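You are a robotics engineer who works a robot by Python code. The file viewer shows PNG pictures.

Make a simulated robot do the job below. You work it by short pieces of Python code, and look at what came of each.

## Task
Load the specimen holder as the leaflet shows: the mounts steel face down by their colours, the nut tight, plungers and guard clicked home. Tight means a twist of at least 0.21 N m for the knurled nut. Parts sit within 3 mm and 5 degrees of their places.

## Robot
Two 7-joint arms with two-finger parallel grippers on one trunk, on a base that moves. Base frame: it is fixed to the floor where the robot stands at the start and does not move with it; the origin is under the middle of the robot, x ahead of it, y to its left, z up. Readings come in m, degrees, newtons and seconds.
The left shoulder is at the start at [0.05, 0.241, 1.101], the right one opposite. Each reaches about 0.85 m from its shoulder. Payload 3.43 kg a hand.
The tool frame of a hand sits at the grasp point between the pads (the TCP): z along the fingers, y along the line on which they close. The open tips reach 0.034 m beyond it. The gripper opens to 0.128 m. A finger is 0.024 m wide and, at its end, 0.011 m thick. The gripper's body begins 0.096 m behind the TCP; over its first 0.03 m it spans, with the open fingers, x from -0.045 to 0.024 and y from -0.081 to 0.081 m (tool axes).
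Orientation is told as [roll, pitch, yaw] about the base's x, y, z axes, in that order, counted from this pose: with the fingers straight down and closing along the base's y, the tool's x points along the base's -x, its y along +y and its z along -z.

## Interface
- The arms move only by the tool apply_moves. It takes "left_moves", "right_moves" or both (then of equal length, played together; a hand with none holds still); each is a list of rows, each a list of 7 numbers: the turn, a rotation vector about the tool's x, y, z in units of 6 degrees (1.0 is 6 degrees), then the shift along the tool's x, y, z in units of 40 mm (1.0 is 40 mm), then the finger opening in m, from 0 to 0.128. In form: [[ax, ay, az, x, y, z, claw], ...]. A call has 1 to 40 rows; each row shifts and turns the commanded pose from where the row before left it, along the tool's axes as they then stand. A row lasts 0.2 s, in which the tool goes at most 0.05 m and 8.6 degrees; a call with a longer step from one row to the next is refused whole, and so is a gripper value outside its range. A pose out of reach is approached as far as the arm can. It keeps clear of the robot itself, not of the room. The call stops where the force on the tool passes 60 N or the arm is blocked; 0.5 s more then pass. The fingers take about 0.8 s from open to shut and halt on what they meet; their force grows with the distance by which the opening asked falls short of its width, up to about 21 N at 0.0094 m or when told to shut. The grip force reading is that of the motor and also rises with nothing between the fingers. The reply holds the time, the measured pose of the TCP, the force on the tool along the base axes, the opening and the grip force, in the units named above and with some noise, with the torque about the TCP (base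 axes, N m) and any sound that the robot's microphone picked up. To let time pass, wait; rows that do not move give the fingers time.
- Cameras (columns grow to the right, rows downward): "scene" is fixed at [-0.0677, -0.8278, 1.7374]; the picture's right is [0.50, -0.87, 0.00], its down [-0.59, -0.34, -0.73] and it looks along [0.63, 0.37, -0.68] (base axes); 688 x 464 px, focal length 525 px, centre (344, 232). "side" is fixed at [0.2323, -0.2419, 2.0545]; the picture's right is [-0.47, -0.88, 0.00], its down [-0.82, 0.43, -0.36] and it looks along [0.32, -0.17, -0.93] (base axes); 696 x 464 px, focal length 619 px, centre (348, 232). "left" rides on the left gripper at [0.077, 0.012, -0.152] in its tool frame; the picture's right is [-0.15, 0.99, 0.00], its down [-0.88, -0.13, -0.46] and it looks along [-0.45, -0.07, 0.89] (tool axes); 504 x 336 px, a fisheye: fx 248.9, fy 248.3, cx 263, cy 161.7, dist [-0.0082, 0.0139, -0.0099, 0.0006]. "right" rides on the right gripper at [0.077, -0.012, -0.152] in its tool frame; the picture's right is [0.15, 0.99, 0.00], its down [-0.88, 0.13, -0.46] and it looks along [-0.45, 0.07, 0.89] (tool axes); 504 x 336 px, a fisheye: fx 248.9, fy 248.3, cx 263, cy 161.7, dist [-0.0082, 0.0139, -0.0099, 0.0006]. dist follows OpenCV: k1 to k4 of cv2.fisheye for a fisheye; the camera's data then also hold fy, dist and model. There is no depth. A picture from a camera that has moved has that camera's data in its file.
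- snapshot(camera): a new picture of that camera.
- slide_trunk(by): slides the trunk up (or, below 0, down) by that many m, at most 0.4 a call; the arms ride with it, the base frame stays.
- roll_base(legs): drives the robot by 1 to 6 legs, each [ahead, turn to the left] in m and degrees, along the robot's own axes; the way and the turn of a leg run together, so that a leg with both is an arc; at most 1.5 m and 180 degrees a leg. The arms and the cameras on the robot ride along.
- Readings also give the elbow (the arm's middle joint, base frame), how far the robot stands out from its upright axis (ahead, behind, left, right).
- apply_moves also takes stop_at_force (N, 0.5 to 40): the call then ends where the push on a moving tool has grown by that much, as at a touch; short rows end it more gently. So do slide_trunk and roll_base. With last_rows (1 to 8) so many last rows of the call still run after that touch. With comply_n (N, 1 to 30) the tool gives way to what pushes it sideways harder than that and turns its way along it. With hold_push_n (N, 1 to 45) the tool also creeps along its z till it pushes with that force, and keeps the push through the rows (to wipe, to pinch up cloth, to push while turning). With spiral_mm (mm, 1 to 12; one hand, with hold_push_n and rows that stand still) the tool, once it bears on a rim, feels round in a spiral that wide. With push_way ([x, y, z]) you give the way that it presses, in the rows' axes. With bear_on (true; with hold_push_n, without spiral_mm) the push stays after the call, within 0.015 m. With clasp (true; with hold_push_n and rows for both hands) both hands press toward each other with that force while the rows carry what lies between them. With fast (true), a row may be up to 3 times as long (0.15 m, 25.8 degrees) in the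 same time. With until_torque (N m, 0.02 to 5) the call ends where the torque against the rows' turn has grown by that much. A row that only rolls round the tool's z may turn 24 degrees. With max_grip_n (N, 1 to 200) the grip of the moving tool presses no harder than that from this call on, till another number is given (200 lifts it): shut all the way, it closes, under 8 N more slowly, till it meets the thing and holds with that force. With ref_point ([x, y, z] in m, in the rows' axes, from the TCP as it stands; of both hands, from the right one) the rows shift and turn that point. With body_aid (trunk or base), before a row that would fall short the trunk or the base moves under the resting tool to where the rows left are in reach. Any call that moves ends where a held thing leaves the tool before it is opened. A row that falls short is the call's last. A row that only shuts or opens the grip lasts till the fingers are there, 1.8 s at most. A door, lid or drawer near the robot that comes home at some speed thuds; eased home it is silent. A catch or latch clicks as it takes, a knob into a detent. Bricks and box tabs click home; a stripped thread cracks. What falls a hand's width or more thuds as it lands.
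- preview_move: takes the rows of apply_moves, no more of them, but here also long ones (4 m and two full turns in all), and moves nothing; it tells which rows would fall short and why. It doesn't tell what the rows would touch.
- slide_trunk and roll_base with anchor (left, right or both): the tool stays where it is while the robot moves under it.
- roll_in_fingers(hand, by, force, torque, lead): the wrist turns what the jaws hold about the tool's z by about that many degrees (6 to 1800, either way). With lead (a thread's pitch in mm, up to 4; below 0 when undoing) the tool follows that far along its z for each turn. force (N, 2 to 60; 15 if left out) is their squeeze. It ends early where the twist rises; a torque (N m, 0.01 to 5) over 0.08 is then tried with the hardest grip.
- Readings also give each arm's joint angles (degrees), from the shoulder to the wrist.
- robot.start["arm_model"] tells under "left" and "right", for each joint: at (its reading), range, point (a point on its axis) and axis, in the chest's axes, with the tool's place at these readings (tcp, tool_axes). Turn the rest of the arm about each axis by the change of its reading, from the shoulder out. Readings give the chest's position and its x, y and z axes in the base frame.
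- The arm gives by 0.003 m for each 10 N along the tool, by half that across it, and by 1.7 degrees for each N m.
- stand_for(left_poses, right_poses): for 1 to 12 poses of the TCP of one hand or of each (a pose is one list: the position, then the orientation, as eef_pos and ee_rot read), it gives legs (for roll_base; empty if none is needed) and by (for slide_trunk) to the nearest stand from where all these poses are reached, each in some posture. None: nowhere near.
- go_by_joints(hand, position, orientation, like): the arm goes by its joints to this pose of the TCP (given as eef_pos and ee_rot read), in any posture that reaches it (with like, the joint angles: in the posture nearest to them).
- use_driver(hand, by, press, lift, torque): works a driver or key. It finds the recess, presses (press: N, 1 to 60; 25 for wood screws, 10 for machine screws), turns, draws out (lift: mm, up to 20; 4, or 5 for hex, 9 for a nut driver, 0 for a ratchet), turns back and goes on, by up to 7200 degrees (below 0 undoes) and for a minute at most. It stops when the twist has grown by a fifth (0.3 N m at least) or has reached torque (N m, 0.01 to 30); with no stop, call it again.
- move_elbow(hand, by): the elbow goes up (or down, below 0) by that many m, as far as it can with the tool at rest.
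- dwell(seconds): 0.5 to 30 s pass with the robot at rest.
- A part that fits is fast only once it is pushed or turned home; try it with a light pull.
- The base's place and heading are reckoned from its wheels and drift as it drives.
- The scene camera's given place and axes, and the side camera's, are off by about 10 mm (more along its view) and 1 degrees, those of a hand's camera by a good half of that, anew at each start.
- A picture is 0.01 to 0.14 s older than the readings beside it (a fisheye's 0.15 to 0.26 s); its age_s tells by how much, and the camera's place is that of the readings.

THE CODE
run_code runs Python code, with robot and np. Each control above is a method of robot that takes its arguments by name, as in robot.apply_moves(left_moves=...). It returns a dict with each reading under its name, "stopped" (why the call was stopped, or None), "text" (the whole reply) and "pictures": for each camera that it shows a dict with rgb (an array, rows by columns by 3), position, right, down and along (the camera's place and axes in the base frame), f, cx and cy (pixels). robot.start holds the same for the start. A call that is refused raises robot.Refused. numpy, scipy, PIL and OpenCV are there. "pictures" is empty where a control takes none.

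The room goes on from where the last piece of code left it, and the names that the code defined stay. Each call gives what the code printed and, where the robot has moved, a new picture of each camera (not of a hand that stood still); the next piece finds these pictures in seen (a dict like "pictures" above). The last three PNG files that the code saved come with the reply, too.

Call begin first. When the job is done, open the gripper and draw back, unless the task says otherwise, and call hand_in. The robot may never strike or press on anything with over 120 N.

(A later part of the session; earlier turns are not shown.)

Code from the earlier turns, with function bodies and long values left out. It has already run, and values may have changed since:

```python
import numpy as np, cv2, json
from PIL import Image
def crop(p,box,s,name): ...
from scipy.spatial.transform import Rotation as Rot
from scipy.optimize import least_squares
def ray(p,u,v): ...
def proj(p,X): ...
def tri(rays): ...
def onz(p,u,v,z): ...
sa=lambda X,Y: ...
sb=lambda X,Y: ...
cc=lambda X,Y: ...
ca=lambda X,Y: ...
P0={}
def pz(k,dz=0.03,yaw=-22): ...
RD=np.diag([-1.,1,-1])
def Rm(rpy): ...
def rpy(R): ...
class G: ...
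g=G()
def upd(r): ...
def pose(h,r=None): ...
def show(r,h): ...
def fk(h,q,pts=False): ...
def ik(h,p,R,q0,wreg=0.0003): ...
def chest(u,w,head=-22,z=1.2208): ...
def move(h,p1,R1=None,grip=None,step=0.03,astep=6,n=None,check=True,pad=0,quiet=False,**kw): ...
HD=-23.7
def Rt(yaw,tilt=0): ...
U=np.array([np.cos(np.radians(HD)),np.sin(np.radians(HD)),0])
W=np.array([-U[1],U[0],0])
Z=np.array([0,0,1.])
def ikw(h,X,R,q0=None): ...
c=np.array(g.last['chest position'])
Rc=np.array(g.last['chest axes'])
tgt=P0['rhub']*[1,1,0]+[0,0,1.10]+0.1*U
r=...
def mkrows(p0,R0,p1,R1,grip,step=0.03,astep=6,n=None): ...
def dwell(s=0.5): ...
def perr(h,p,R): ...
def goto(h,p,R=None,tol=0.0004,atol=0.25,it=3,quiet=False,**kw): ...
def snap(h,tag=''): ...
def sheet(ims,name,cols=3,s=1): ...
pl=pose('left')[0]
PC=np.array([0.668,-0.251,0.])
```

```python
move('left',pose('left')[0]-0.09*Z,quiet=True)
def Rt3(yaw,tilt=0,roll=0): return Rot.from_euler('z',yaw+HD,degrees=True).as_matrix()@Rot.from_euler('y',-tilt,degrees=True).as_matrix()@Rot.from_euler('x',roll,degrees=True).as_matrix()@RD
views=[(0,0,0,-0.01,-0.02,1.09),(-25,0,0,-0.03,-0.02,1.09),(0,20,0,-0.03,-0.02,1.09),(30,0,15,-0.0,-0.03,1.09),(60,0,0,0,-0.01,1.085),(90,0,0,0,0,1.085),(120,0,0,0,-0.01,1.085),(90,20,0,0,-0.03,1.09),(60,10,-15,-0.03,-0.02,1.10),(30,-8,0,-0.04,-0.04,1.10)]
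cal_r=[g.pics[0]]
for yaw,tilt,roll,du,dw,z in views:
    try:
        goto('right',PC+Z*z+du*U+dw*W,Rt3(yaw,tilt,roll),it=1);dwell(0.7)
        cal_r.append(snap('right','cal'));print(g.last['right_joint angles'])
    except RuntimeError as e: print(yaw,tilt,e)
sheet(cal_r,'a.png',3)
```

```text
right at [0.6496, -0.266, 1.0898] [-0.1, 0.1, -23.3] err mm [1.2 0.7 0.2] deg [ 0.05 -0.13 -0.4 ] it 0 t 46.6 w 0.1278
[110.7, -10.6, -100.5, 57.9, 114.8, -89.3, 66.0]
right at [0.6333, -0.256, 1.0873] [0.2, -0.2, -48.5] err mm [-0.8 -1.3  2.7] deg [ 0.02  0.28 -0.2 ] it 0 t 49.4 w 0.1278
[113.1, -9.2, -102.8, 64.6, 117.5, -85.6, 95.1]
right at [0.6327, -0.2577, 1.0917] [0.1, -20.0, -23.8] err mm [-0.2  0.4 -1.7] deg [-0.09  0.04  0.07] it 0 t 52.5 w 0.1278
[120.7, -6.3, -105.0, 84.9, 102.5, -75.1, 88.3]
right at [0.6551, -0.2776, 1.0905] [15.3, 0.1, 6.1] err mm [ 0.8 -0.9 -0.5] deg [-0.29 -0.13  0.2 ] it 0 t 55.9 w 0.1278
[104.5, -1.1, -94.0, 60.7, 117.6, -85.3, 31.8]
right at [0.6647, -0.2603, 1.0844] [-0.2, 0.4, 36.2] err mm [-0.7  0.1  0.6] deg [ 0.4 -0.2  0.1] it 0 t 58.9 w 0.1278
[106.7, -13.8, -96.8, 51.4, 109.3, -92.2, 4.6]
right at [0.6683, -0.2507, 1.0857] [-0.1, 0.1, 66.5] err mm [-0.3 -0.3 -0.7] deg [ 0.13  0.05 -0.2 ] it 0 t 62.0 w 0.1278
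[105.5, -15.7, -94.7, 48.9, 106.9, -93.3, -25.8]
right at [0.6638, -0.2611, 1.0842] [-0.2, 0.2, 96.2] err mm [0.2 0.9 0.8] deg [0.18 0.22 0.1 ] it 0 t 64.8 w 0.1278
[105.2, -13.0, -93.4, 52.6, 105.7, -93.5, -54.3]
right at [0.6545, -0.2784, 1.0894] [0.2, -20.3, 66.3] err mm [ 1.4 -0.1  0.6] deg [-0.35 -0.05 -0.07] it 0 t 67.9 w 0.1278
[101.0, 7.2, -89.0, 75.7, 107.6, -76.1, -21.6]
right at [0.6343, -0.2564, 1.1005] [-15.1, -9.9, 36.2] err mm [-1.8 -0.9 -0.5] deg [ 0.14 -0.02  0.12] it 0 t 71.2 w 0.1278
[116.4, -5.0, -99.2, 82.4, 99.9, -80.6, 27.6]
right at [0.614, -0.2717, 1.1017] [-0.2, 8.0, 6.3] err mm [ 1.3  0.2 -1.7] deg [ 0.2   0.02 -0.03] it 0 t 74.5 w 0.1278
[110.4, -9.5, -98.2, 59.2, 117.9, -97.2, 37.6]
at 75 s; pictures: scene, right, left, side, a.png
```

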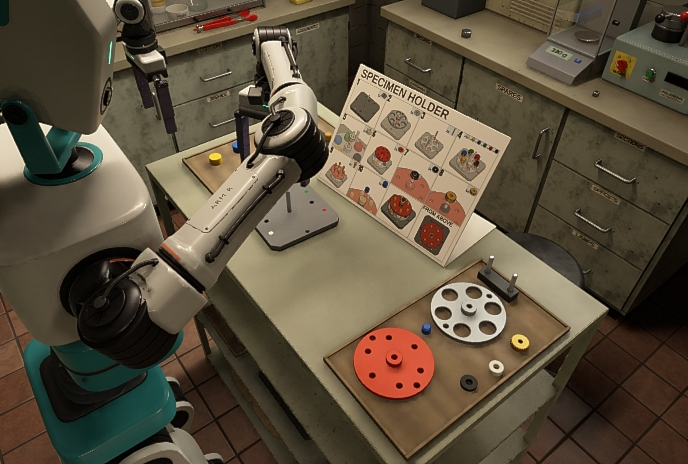

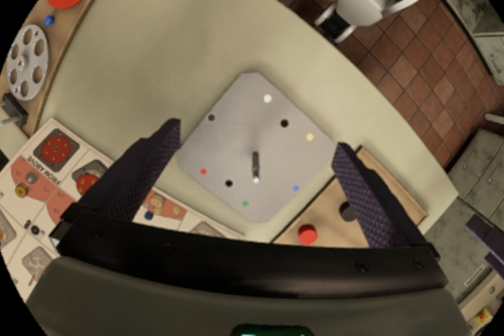

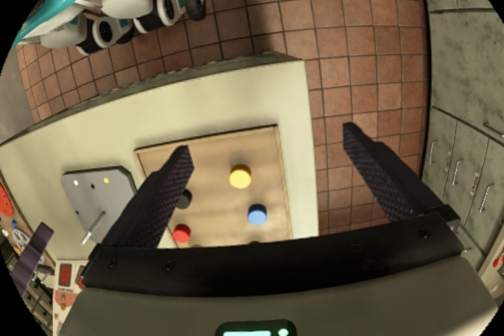

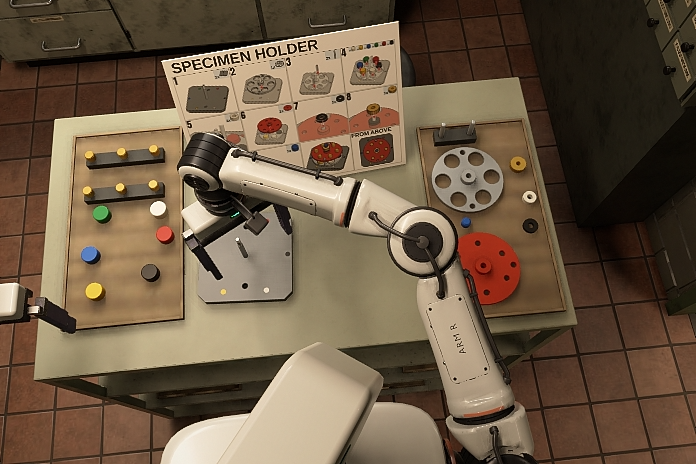

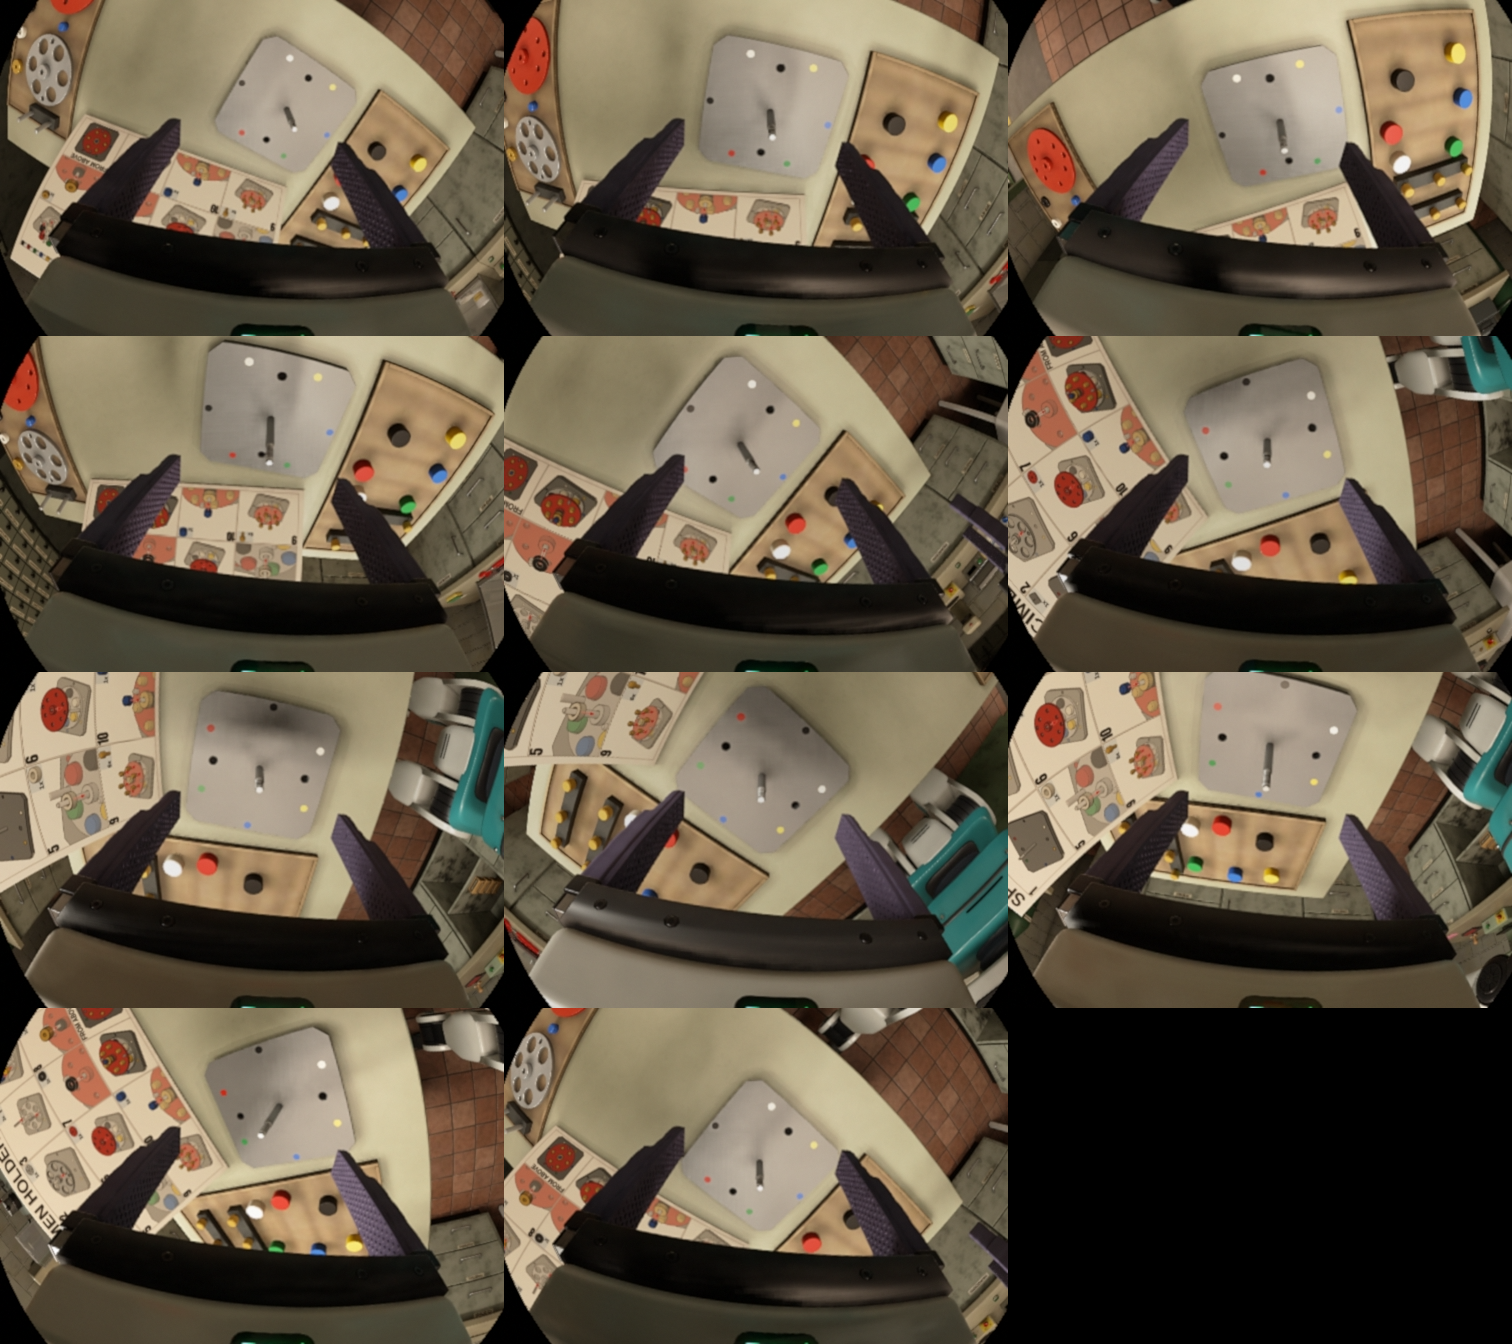

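```python
goto('right',P0['rhub']*[1,1,0]+[0,0,1.09]+0.03*U,Rt(0),it=1);dwell(0.7);tray_r=[snap('right','tray')]
views=[(0,0,0,-0.01,0.02,1.09),(25,0,0,-0.03,0.02,1.09),(0,20,0,-0.03,0.02,1.09),(-30,0,-15,-0.0,0.03,1.09),(-60,0,0,0,0.01,1.085),(-90,0,0,0,0,1.085),(-120,0,0,0,0.01,1.085),(-90,20,0,0,0.03,1.09),(-60,10,15,-0.03,0.02,1.10),(-30,-8,0,-0.04,0.04,1.10),(-20,0,0,-0.03,0.05,1.14)]
cal_l=[]
for yaw,tilt,roll,du,dw,z in views:
    try:
        goto('left',PC+Z*z+du*U+dw*W,Rt3(yaw,tilt,roll),it=1,quiet=True);dwell(0.7)
        cal_l.append(snap('left','cal'));print(g.last['left_joint angles'])
    except RuntimeError as e: print(yaw,tilt,e)
sheet(cal_l,'a.png',3)
```

```text
right at [0.4652, -0.652, 1.0871] [0.4, 0.2, -23.7] err mm [-1.5  1.2  2.9] deg [-0.45 -0.02  0.  ] it 0 t 79.3 w 0.1278
[123.1, 30.3, -115.6, 95.1, 117.6, -81.2, 55.8]
[127.5, 30.2, -120.1, 99.6, 120.8, -77.2, 82.3]
[133.0, 35.4, -120.9, 118.6, 99.3, -66.6, 76.2]
[116.3, 36.3, -111.4, 86.7, 125.8, -82.4, 14.3]
[118.0, 28.8, -110.7, 91.8, 114.1, -83.6, -3.1]
[115.2, 27.8, -106.8, 90.7, 112.0, -85.8, -31.0]
[114.1, 29.8, -104.9, 91.8, 110.6, -87.2, -61.0]
[111.0, 45.1, -102.6, 95.4, 118.6, -76.5, -42.5]
[124.8, 39.2, -110.1, 116.4, 98.3, -75.3, 15.3]
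[121.5, 31.5, -112.1, 94.8, 119.8, -90.9, 26.2]
[127.2, 36.1, -111.7, 97.1, 119.1, -88.7, 34.9]
at 115 s; pictures: scene, right, left, side, a.png
```

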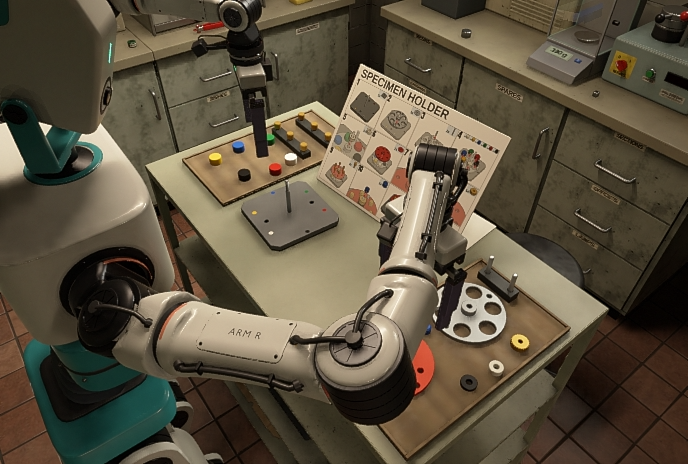

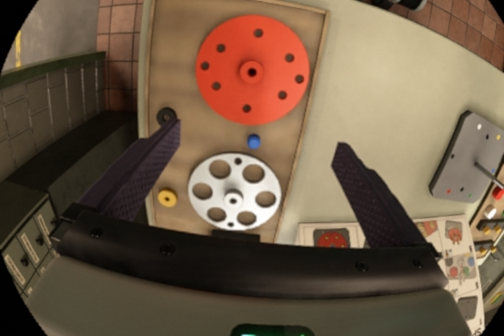

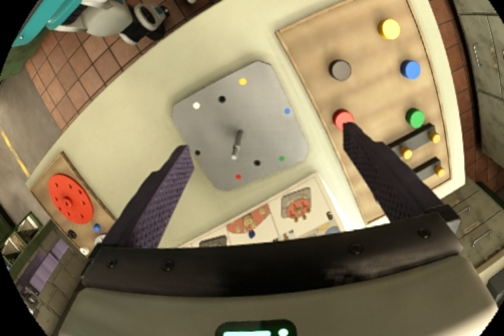

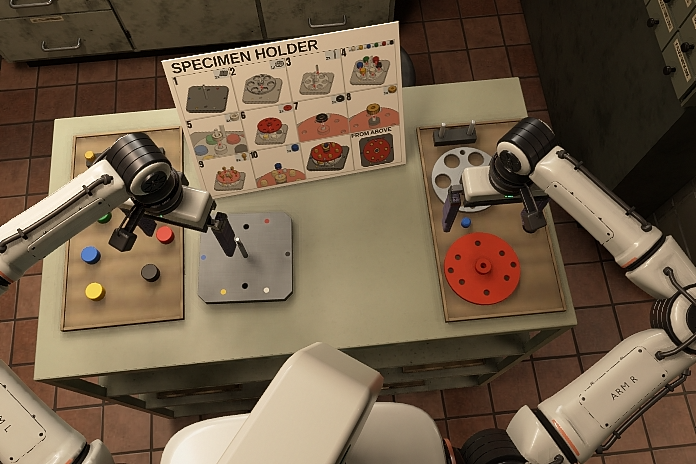

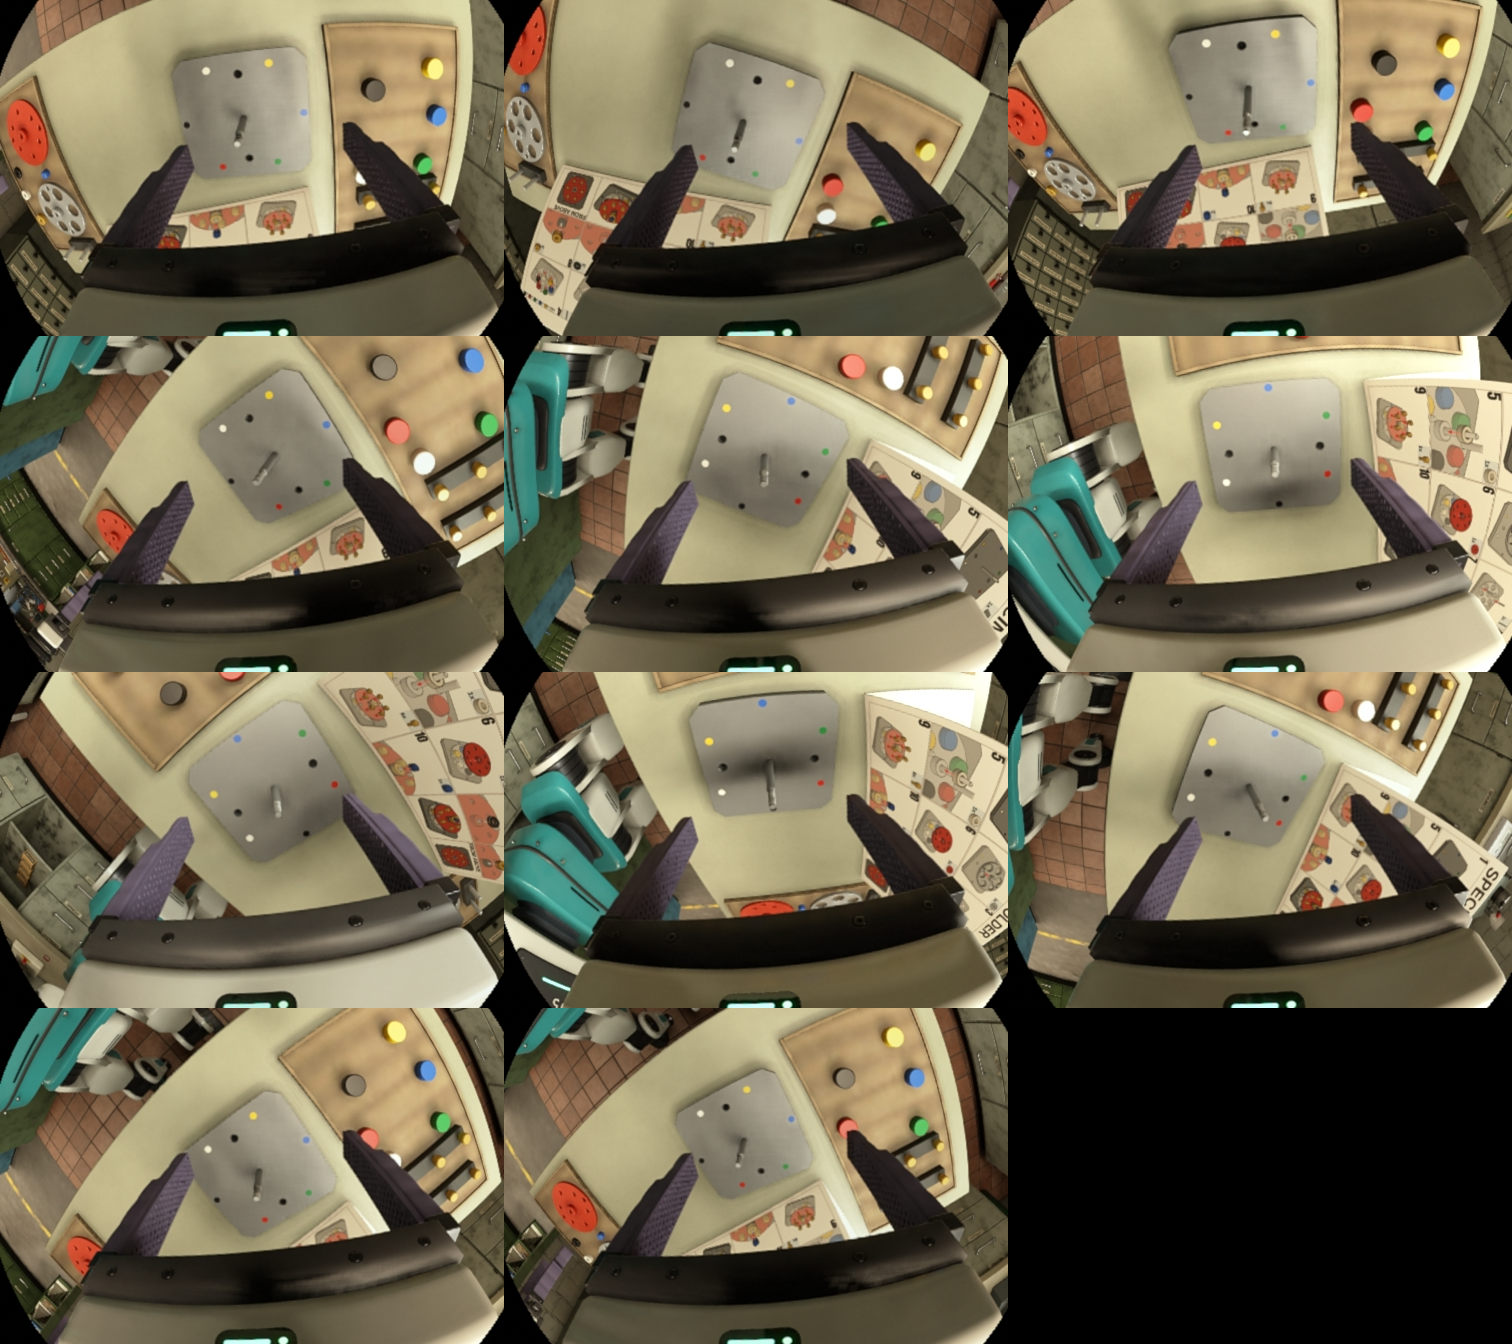

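```python
from scipy import ndimage as ndi
CAL={'left':np.zeros(6),'right':np.zeros(6)}
def cor(p,c=None):
    if p['cam'] not in CAL: return p
    c=CAL[p['cam']] if c is None else c
    A=np.array([p['right'],p['down'],p['along']]).T
    u,s,vt=np.linalg.svd(A);A=u@vt
    A2=A@Rot.from_rotvec(c[3:6]).as_matrix()
    q=dict(p);q['position']=p['position']+A@c[:3];q['right'],q['down'],q['along']=A2.T
    if len(c)>6: q['f']=p['f']*(1+c[6]);q['fy']=p['fy']*(1+c[6])
    q['cam']='done';return q
def blob(p,uv,rs=7):
    im=p['rgb'].astype(float);u,v=uv;R=rs+6
    iu,iv=int(round(u)),int(round(v))
    if iu-R<0 or iv-R<0 or iu+R>=im.shape[1] or iv+R>=im.shape[0]: return None
    w=im[iv-R:iv+R+1,iu-R:iu+R+1];bg=np.median(w.reshape(-1,3),0)
    d=ndi.uniform_filter(np.linalg.norm(w-bg,axis=2),3)
    yy,xx=np.mgrid[-R:R+1,-R:R+1]
    d2=np.where(xx**2+yy**2<=rs**2,d,0);k=np.unravel_index(d2.argmax(),d.shape)
    cu,cv_=xx[k]*1.0,yy[k]*1.0
    for it in range(4):
        rr=np.hypot(xx-cu,yy-cv_);ring=(rr>6)&(rr<7.5)
        Aa=np.c_[np.ones(ring.sum()),xx[ring],yy[ring]];co=np.linalg.lstsq(Aa,w[ring],rcond=None)[0]
        res=np.linalg.norm(Aa@co-w[ring],axis=1).max()
        bgm=co[0]+xx[...,None]*co[1]+yy[...,None]*co[2]
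        d=np.linalg.norm(w-bgm,axis=2)*(rr<=6);m=d.max();ww=np.clip((d-0.25*m)/(0.5*m),0,1)
        cu,cv_=(ww*xx).sum()/ww.sum(),(ww*yy).sum()/ww.sum()
    if m<22 or res>0.6*m: return None
    return np.array([iu+cu,iv+cv_])
names=['dw','h2','dy','dk','dr','h1','dg','db']
uv1=[(246.5,54),(276.5,68),(309.5,68),(206,100),(227.5,153),(256,152.5),(283,163.5),(323.5,125)]
DP={k:onz(cal_r[1],*uv,0.935) for k,uv in zip(names,uv1)}
def detect(pics,rs):
    obs=[]
    for p in pics:
        q=cor(p)
        for k in names:
            b=blob(p,proj(q,DP[k]),rs)
            if b is not None: obs.append((p,k,b))
    return obs
def bundle(obs,loss='soft_l1'):
    def f(x):
        cs={'left':x[:6],'right':x[6:12]};X=x[12:].reshape(-1,3);cache={};o=[]
        for p,k,b in obs:
            if p['i'] not in cache: cache[p['i']]=cor(p,cs[p['cam']])
            o.append(proj(cache[p['i']],X[names.index(k)])-b)
        return np.r_[np.ravel(o),x[0:3]*30,x[6:9]*30,x[3:6]*10,x[9:12]*10]
    s=least_squares(f,np.r_[CAL['left'],CAL['right'],np.ravel([DP[k] for k in names])],loss=loss,f_scale=0.4,x_scale=0.01)
    CAL['left'],CAL['right']=s.x[:6],s.x[6:12]
    for i,k in enumerate(names): DP[k]=s.x[12+3*i:15+3*i]
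    return s.fun[:-12].reshape(-1,2),s
for rs in (9,5,3):
    obs=detect(cal_r+cal_l,rs);res,s=bundle(obs)
    print(len(obs),np.median(np.linalg.norm(res,axis=1)),np.percentile(np.linalg.norm(res,axis=1),90))
for h in CAL: print(h,(CAL[h][:3]*1000).round(2),np.degrees(CAL[h][3:]).round(3))
for k in names: print(k,DP[k].round(4))
for p in cal_r+cal_l:
    rr=np.array([r_ for r_,o in zip(res,obs) if o[0]['i']==p['i']]);print(p['i'],len(rr),rr.mean(0).round(2),rr.std(0).round(2))
```

```text
170 0.5269648051198623 1.178191374393558
169 0.5148008249396097 1.0980358842239133
169 0.514800839559463 1.098036001926314
left [-0.71  0.53 -3.5 ] [ 0.336 -0.351  0.109]
right [ 4.74  0.7  -0.15] [-0.159  0.259 -0.154]
dw [ 0.5829 -0.2642  0.9221]
h2 [ 0.6107 -0.2322  0.921 ]
dy [ 0.62   -0.1911  0.9217]
dk [ 0.6276 -0.333   0.922 ]
dr [ 0.7098 -0.3287  0.9212]
h1 [ 0.7196 -0.2873  0.9206]
dg [ 0.747  -0.2553  0.9212]
db [ 0.7018 -0.1866  0.9219]
0 8 [-0.25 -0.13] [0.1  0.09]
1 8 [0.15 0.31] [0.21 0.12]
2 8 [1.   0.92] [0.07 0.11]
3 8 [ 0.58 -0.32] [0.28 0.09]
4 6 [0.02 0.06] [0.08 0.11]
5 8 [-0.   -0.14] [0.1  0.07]
6 8 [-0.15 -0.28] [0.15 0.08]
7 8 [-0.03  0.27] [0.15 0.13]
8 7 [-0.49 -0.49] [0.22 0.06]
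9 8 [0.05 0.62] [0.19 0.09]
10 8 [-0.3  -0.27] [0.06 0.19]
12 8 [-1.07 -0.31] [0.11 0.14]
13 7 [ 0.61 -0.16] [0.09 0.08]
14 8 [ 0.16 -0.32] [0.05 0.12]
15 7 [-1.15  0.12] [0.09 0.08]
16 8 [0.47 0.47] [0.07 0.08]
17 8 [ 0.   -0.37] [0.08 0.1 ]
18 8 [-0.16  0.46] [0.09 0.18]
19 6 [-0.61  0.18] [0.16 0.08]
20 8 [0.06 0.73] [0.09 0.1 ]
21 8 [ 0.49 -0.59] [0.14 0.17]
22 8 [-0.01  0.03] [0.11 0.06]
at 115 s; pictures: none, as the robot has not moved
```

```python
for i in range(6):
    r=dwell(0.5);p=snap('left');q=cor(p)
    b=[(blob(p,proj(q,DP[k]),3),proj(q,DP[k])) for k in names]
    print(p['position'],p['along'],p['right'],np.mean([x[0] for x in b],0).round(2),np.mean([x[1] for x in b],0).round(2),r['left_eef_pos'],r['left_ee_rot'],r['chest position'])
print(robot.snapshot(camera='left')['text'])
# nominal extrinsic
for h,ps in(('left',cal_l),('right',cal_r)):
    T=np.array([np.r_[p['tR'].T@(p['position']-p['tp']),p['tR'].T@p['along'],p['tR'].T@p['right']] for p in ps]);print(T.mean(0).round(4),T.std(0).round(4))
```

```text
[ 0.6128 -0.1302  1.292 ] [ 0.2835 -0.3574 -0.8899] [0.7893 0.614  0.0048] [239.98 130.6 ] [239.98 130.64] [0.6622, -0.1912, 1.1397] [0.2, 0.0, -43.7] [0.1805, -0.1712, 1.2207]
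[ 0.6128 -0.1302  1.2921] [ 0.2835 -0.3574 -0.8899] [0.7893 0.6141 0.0047] [239.98 130.6 ] [239.99 130.62] [0.6622, -0.1912, 1.1397] [0.2, 0.0, -43.7] [0.1805, -0.1712, 1.2207]
[ 0.6128 -0.1302  1.292 ] [ 0.2835 -0.3574 -0.8899] [0.7893 0.6141 0.0047] [239.97 130.59] [239.99 130.64] [0.6622, -0.1912, 1.1397] [0.2, 0.0, -43.7] [0.1805, -0.1712, 1.2207]
[ 0.6128 -0.1302  1.292 ] [ 0.2835 -0.3574 -0.8899] [0.7893 0.6141 0.0047] [239.97 130.6 ] [239.99 130.64] [0.6622, -0.1912, 1.1397] [0.2, 0.0, -43.7] [0.1805, -0.1712, 1.2207]
[ 0.6128 -0.1302  1.292 ] [ 0.2835 -0.3574 -0.8899] [0.7893 0.6141 0.0047] [239.98 130.6 ] [239.99 130.64] [0.6622, -0.1912, 1.1397] [0.2, 0.0, -43.7] [0.1805, -0.1712, 1.2207]
[ 0.6128 -0.1302  1.292 ] [ 0.2835 -0.3574 -0.8899] [0.7893 0.6141 0.0048] [239.97 130.6 ] [239.98 130.64] [0.6622, -0.1912, 1.1397] [0.2, 0.0, -43.7] [0.1805, -0.1712, 1.2207]
taken
[ 7.730e-02  1.170e-02 -1.515e-01 -4.506e-01 -6.680e-02  8.902e-01
 -1.463e-01  9.892e-01  2.000e-04] [0.0007 0.0007 0.0007 0.0013 0.0009 0.0007 0.0012 0.0002 0.0011]
[ 7.770e-02 -1.170e-02 -1.529e-01 -4.512e-01  6.750e-02  8.899e-01
  1.471e-01  9.891e-01 -4.000e-04] [0.0008 0.0006 0.0007 0.001  0.0016 0.0005 0.0008 0.0001 0.0016]
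at 118 s; pictures: scene, side
```

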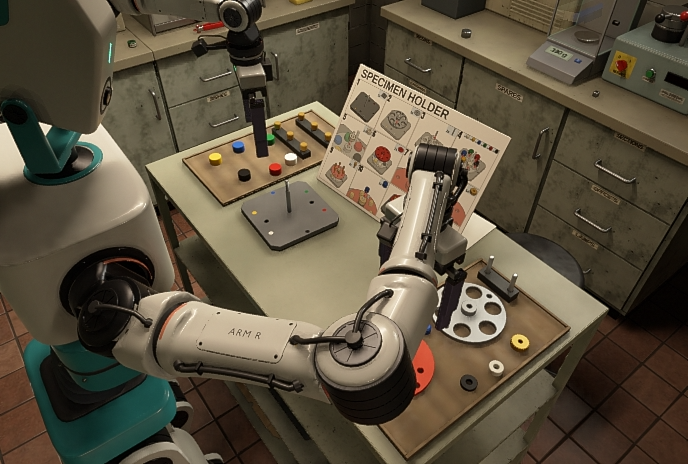

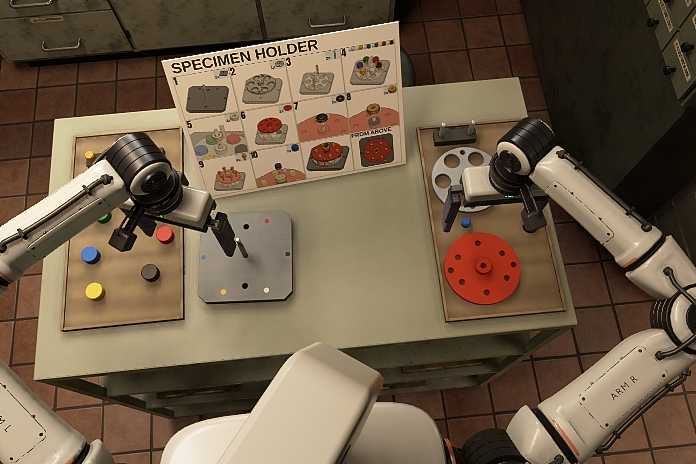

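```python
def camA(p):
    A=np.array([p['right'],p['down'],p['along']]).T;u,s,vt=np.linalg.svd(A);return u@vt
EXT={}
for h,ps in(('left',cal_l),('right',cal_r)):
    t=np.mean([p['tR'].T@(p['position']-p['tp']) for p in ps],0)
    R=Rot.from_matrix([p['tR'].T@camA(p) for p in ps]).mean().as_matrix();EXT[h]=(t,R)
def viatool(p,a=1.0):
    t,R=EXT[p['cam']];q=dict(p)
    q['position']=a*(p['tp']+p['tR']@t)+(1-a)*p['position']
    A=a*(p['tR']@R)+(1-a)*camA(p);q['right'],q['down'],q['along']=A.T;return q
keep=({k:v.copy() for k,v in CAL.items()},{k:v.copy() for k,v in DP.items()})
for a in (0,0.5,1):
    o2=[(viatool(p,a),k,b) for p,k,b in obs];res,s=bundle(o2,'linear')
    print(a,np.sqrt((res**2).mean()),[( (CAL[h][:3]*1000).round(2),np.degrees(CAL[h][3:]).round(3)) for h in CAL],np.mean([DP[k] for k in names],0).round(4))
for p in cal_r+cal_l:
    q=viatool(p);print(p['i'],((q['position']-p['position'])*1000).round(2),np.degrees(Rot.from_matrix(camA(q)@camA(p).T).as_rotvec()).round(2))
```

```text
0 0.464306427722318 [(array([-0.87,  0.59, -3.47]), array([ 0.379, -0.336,  0.04 ])), (array([ 4.18,  0.61, -0.15]), array([-0.166,  0.387, -0.17 ]))] [ 0.6649 -0.2597  0.921 ]
0.5 0.33873250805267113 [(array([ 0.15, -0.02, -3.58]), array([ 0.265, -0.414, -0.189])), (array([2.42, 0.29, 0.  ]), array([-0.249,  0.685, -0.285]))] [ 0.6653 -0.2598  0.921 ]
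1 0.35705011499017825 [(array([ 1.19, -0.43, -4.07]), array([ 0.183, -0.49 , -0.415])), (array([ 0.74,  0.05, -0.21]), array([-0.324,  0.963, -0.402]))] [ 0.6658 -0.2599  0.9208]
0 [ 0.65 -0.77 -0.29] [ 0.01  0.08 -0.03]
1 [-0.09 -0.33 -0.9 ] [0.02 0.01 0.  ]
2 [ 1.22  0.19 -0.17] [ 0.12 -0.15  0.1 ]
3 [ 1.22  0.63 -0.17] [0.03 0.05 0.04]
4 [ 0.29 -0.57  0.78] [ 0.1   0.05 -0.01]
5 [-0.34 -0.15  0.43] [ 0.04 -0.1   0.  ]
6 [-0.1  -0.55  0.1 ] [ 0.04 -0.13  0.02]
7 [ 0.92  0.2  -0.34] [-0.11  0.06 -0.01]
8 [-0.72 -1.51 -0.84] [-0.03 -0.06  0.  ]
9 [ 0.56  1.04 -0.69] [-0.06 -0.14 -0.01]
10 [-0.38 -0.49  1.71] [-0.07 -0.03 -0.1 ]
12 [-0.39 -0.2   0.02] [-0.1  -0.07  0.02]
13 [ 0.47  0.46 -0.03] [ 0.02 -0.05 -0.02]
14 [-0.4  -0.2  -1.01] [0.01 0.03 0.05]
15 [-0.3  -1.39  0.55] [-0.06  0.07  0.08]
16 [ 0.4   0.25 -0.27] [-0.16 -0.02  0.06]
17 [ 0.95  1.12 -0.59] [-0.03 -0.   -0.02]
18 [-0.52  0.52  1.18] [-0.07 -0.2  -0.08]
19 [-0.45 -0.55 -0.17] [ 0.04 -0.1  -0.17]
20 [ 0.42 -0.11  1.51] [0.   0.04 0.05]
21 [-0.68  0.14  0.23] [ 0.04 -0.01  0.03]
22 [ 1.19  0.5  -0.79] [-0.    0.11  0.01]
at 118 s; pictures: none, as the robot has not moved
```

```python
CAL.update(keep[0]);DP.update(keep[1])
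PC=np.mean([DP[k] for k in names],0)*[1,1,0];print(PC)
def rel(h,d=(0,0,0),rv=(0,0,0),grip=None,**kw):
    "shift d and turn rv (deg), both in base axes"
    p,R=pose(h);return move(h,p+np.asarray(d,float),Rot.from_rotvec(np.radians(rv)).as_matrix()@R,grip,**kw)
def spin_views(h,yaws):
    out=[]
    goto(h,PC+1.09*Z,Rt(yaws[0]),it=1,quiet=True);goto(h,PC+0.977*Z,Rt(yaws[0]),it=2,step=0.02)
    for i,y in enumerate(yaws):
        if i: rel(h,rv=(0,0,y-yaws[i-1]),quiet=True,astep=8)
        dwell(1.0);out.append(snap(h,'spin'));print(g.last[h+'_eef_pos'],g.last[h+'_ee_rot'],g.last[h+'_joint angles'])
    return out
spin_l=spin_views('left',[40,15,-10,-35,-60,-85,-110,-135,-100,-50,0])
sheet(spin_l,'a.png',3)
```

```text
[ 0.66492406 -0.25981888  0.        ]
left at [0.6651, -0.2595, 0.9766] [-0.1, -0.4, 16.3] err mm [-0.2 -0.3  0.4] deg [-0.02  0.41  0.  ] it 1 t 125.0 w 0.1281
[0.6651, -0.2594, 0.9765] [-0.1, -0.4, 16.3] [114.5, 21.8, -125.1, 93.5, 112.9, -65.2, 99.6]
[0.6651, -0.2599, 0.976] [0.2, -0.3, -8.5] [111.8, 23.2, -121.3, 93.2, 109.9, -68.1, 75.6]
[0.6653, -0.2608, 0.9783] [0.1, -0.3, -33.8] [110.3, 24.1, -119.0, 93.3, 108.2, -69.6, 51.2]
[0.6653, -0.2594, 0.9773] [0.1, -0.1, -58.6] [108.9, 24.9, -116.9, 93.2, 106.8, -71.0, 26.5]
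[0.6647, -0.2618, 0.9775] [0.0, -0.2, -83.4] [107.2, 25.6, -114.8, 93.1, 105.2, -72.5, 2.0]
[0.665, -0.2599, 0.9766] [-0.1, -0.3, -108.5] [106.0, 26.2, -112.9, 93.2, 104.1, -73.8, -22.8]
[0.6652, -0.2595, 0.9764] [0.1, -0.2, -133.5] [104.4, 26.6, -111.2, 93.1, 102.6, -74.8, -47.4]
[0.6665, -0.2602, 0.9765] [0.1, -0.3, -158.6] [103.9, 26.9, -109.9, 92.8, 102.4, -76.0, -72.8]
[0.6658, -0.2605, 0.9762] [0.2, -0.3, -123.5] [104.7, 26.7, -111.5, 93.2, 102.8, -74.6, -37.5]
[0.666, -0.2612, 0.9757] [0.2, -0.2, -73.7] [107.5, 25.4, -115.4, 93.2, 105.3, -71.9, 11.9]
[0.6653, -0.2609, 0.9757] [0.3, -0.4, -23.8] [110.6, 23.8, -119.5, 93.3, 108.3, -69.3, 61.3]
at 149 s; pictures: scene, left, side, a.png
```

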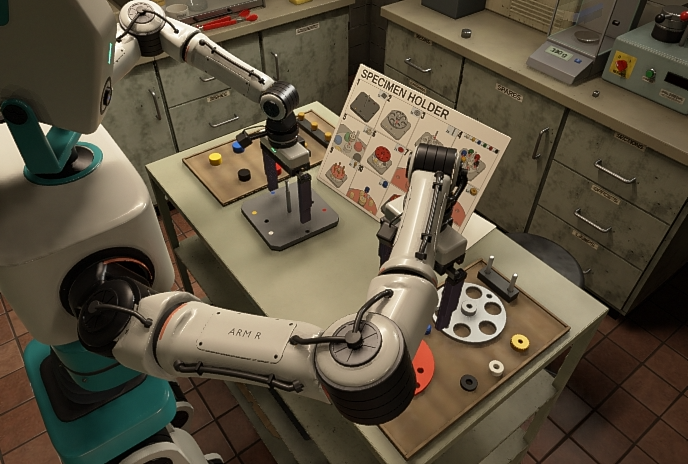

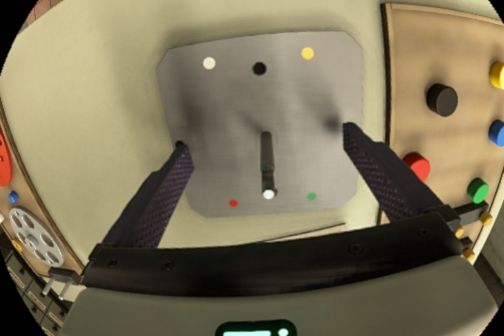

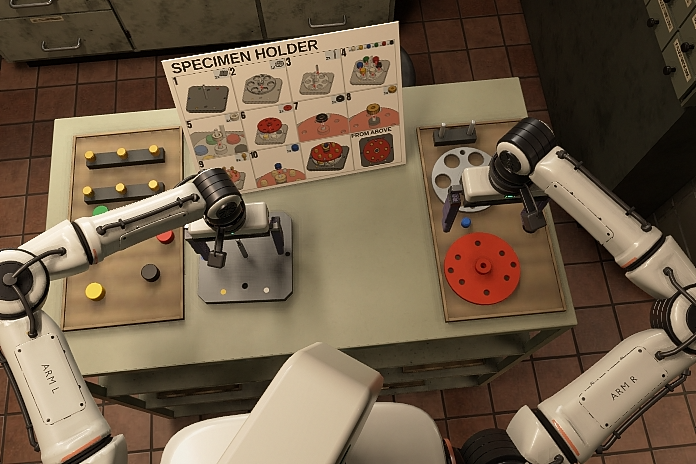

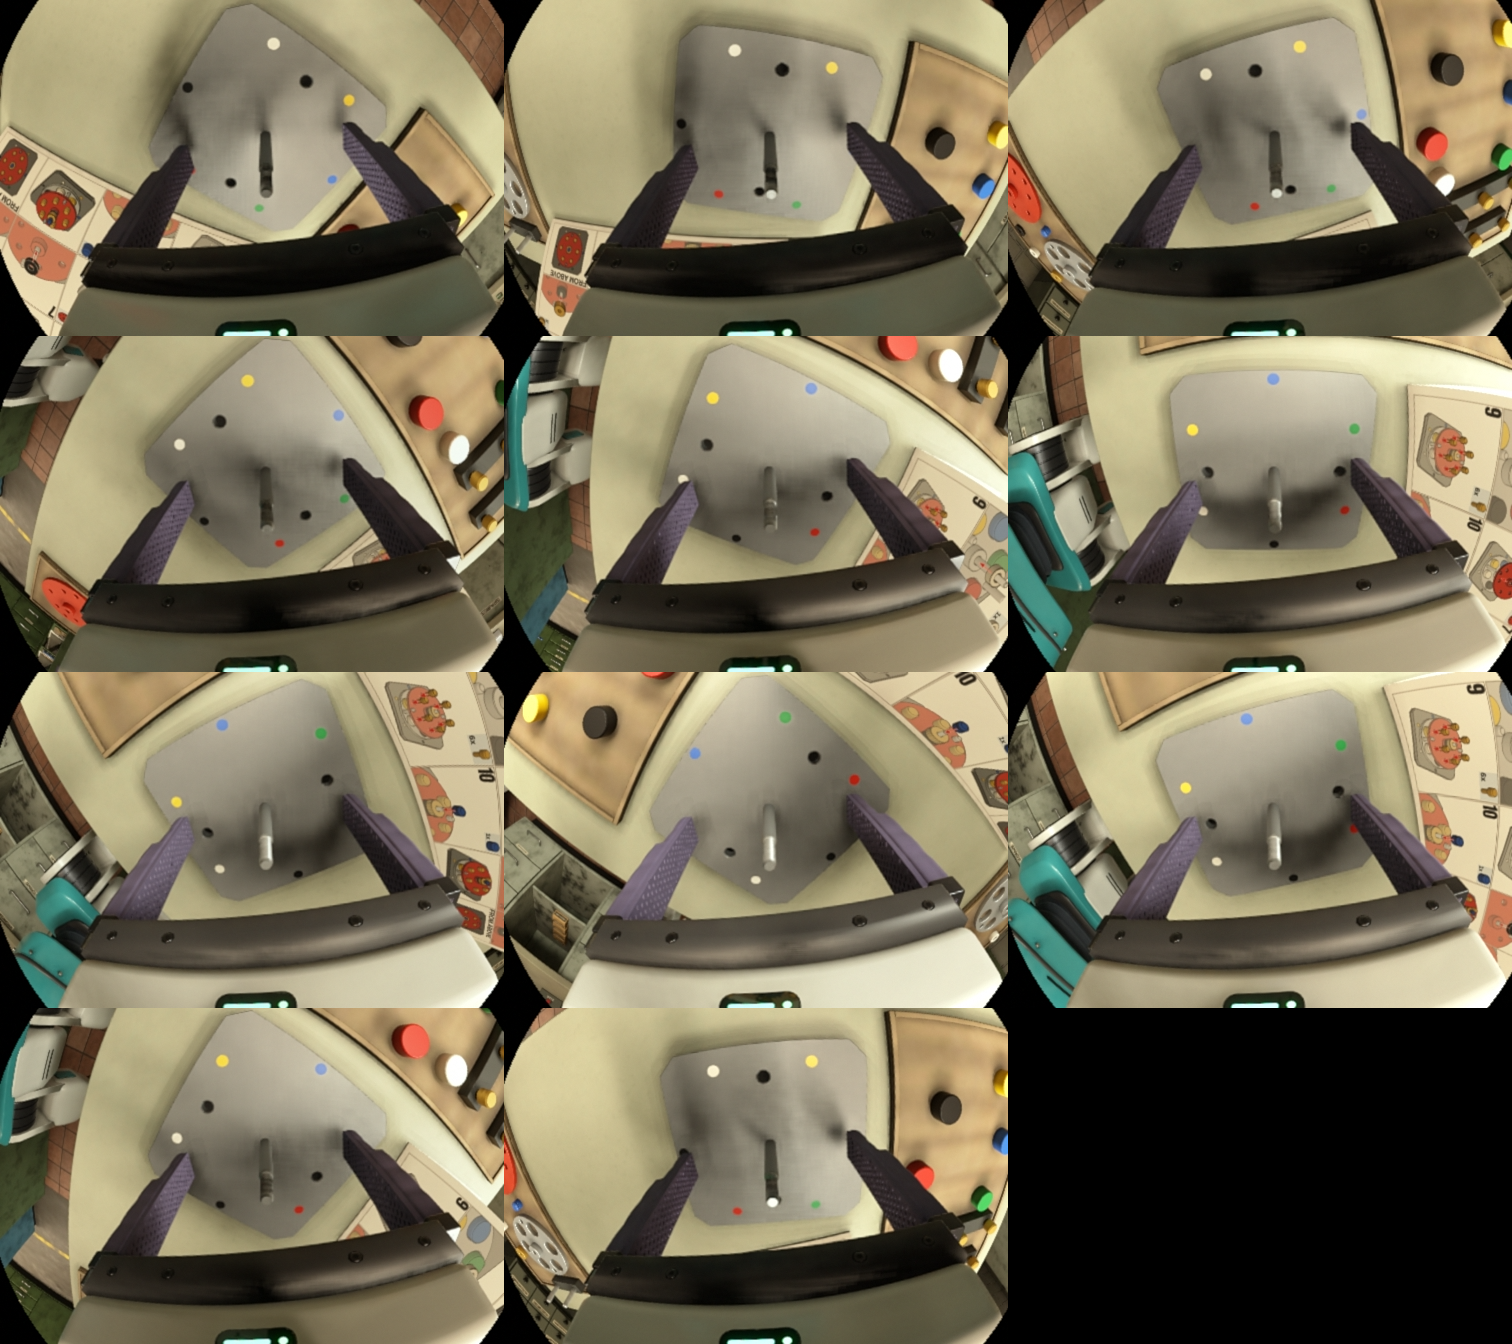

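```python
rel('left',(0,0,0.115),quiet=True)
goto('left',np.array([0.76,-0.03,1.07]),Rt(0),it=1);dwell(0.7);tray_l=[snap('left','tray')]
spin_r=spin_views('right',[-25,0,25,50,75,100,125,145,110,60,10])
rel('right',(0,0,0.115),quiet=True)
sheet(spin_r,'a.png',3)
```

```text
left at [0.7574, -0.0304, 1.0675] [-0.1, -0.3, -23.7] err mm [2.6 0.4 2.5] deg [0.21 0.23 0.  ] it 0 t 153.6 w 0.1281
right at [0.6634, -0.2596, 0.9761] [-0.2, 0.1, -48.7] err mm [ 1.5 -0.2  0.9] deg [ 0.06 -0.22 -0.  ] it 1 t 162.2 w 0.1278
[0.6634, -0.2596, 0.9761] [-0.2, 0.1, -48.7] [100.3, -14.3, -109.8, 55.6, 111.4, -78.1, 90.7]
[0.6638, -0.2599, 0.9765] [-0.3, -0.3, -24.1] [98.8, -13.7, -107.0, 55.9, 107.8, -79.6, 66.9]
[0.6638, -0.2595, 0.9768] [-0.1, -0.2, 1.0] [98.7, -13.4, -106.0, 56.2, 107.0, -80.1, 42.2]
[0.6629, -0.2606, 0.9758] [-0.2, -0.3, 25.9] [98.5, -12.8, -105.0, 56.8, 106.1, -80.5, 17.6]
[0.664, -0.2589, 0.9762] [-0.1, 0.2, 51.1] [97.5, -13.2, -104.0, 55.8, 105.0, -81.5, -7.9]
[0.6641, -0.2588, 0.9762] [0.0, 0.2, 76.0] [96.1, -12.9, -101.6, 55.9, 102.2, -82.8, -32.3]
[0.665, -0.2602, 0.9759] [0.1, 0.1, 100.8] [95.2, -12.6, -100.7, 56.0, 100.7, -83.1, -57.1]
[0.6651, -0.2596, 0.9765] [-0.1, 0.2, 121.1] [95.1, -12.5, -100.6, 56.2, 100.5, -83.1, -77.2]
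[0.6653, -0.2595, 0.9764] [-0.3, 0.1, 86.1] [96.1, -12.7, -101.9, 56.2, 102.2, -82.3, -42.3]
[0.6634, -0.2605, 0.9753] [-0.3, 0.1, 36.1] [98.1, -13.1, -105.1, 56.4, 105.9, -80.8, 7.4]
[0.6655, -0.259, 0.9757] [-0.4, 0.1, -14.0] [98.3, -13.8, -106.4, 55.4, 107.2, -80.2, 56.7]
at 187 s; pictures: scene, right, left, side, a.png
```

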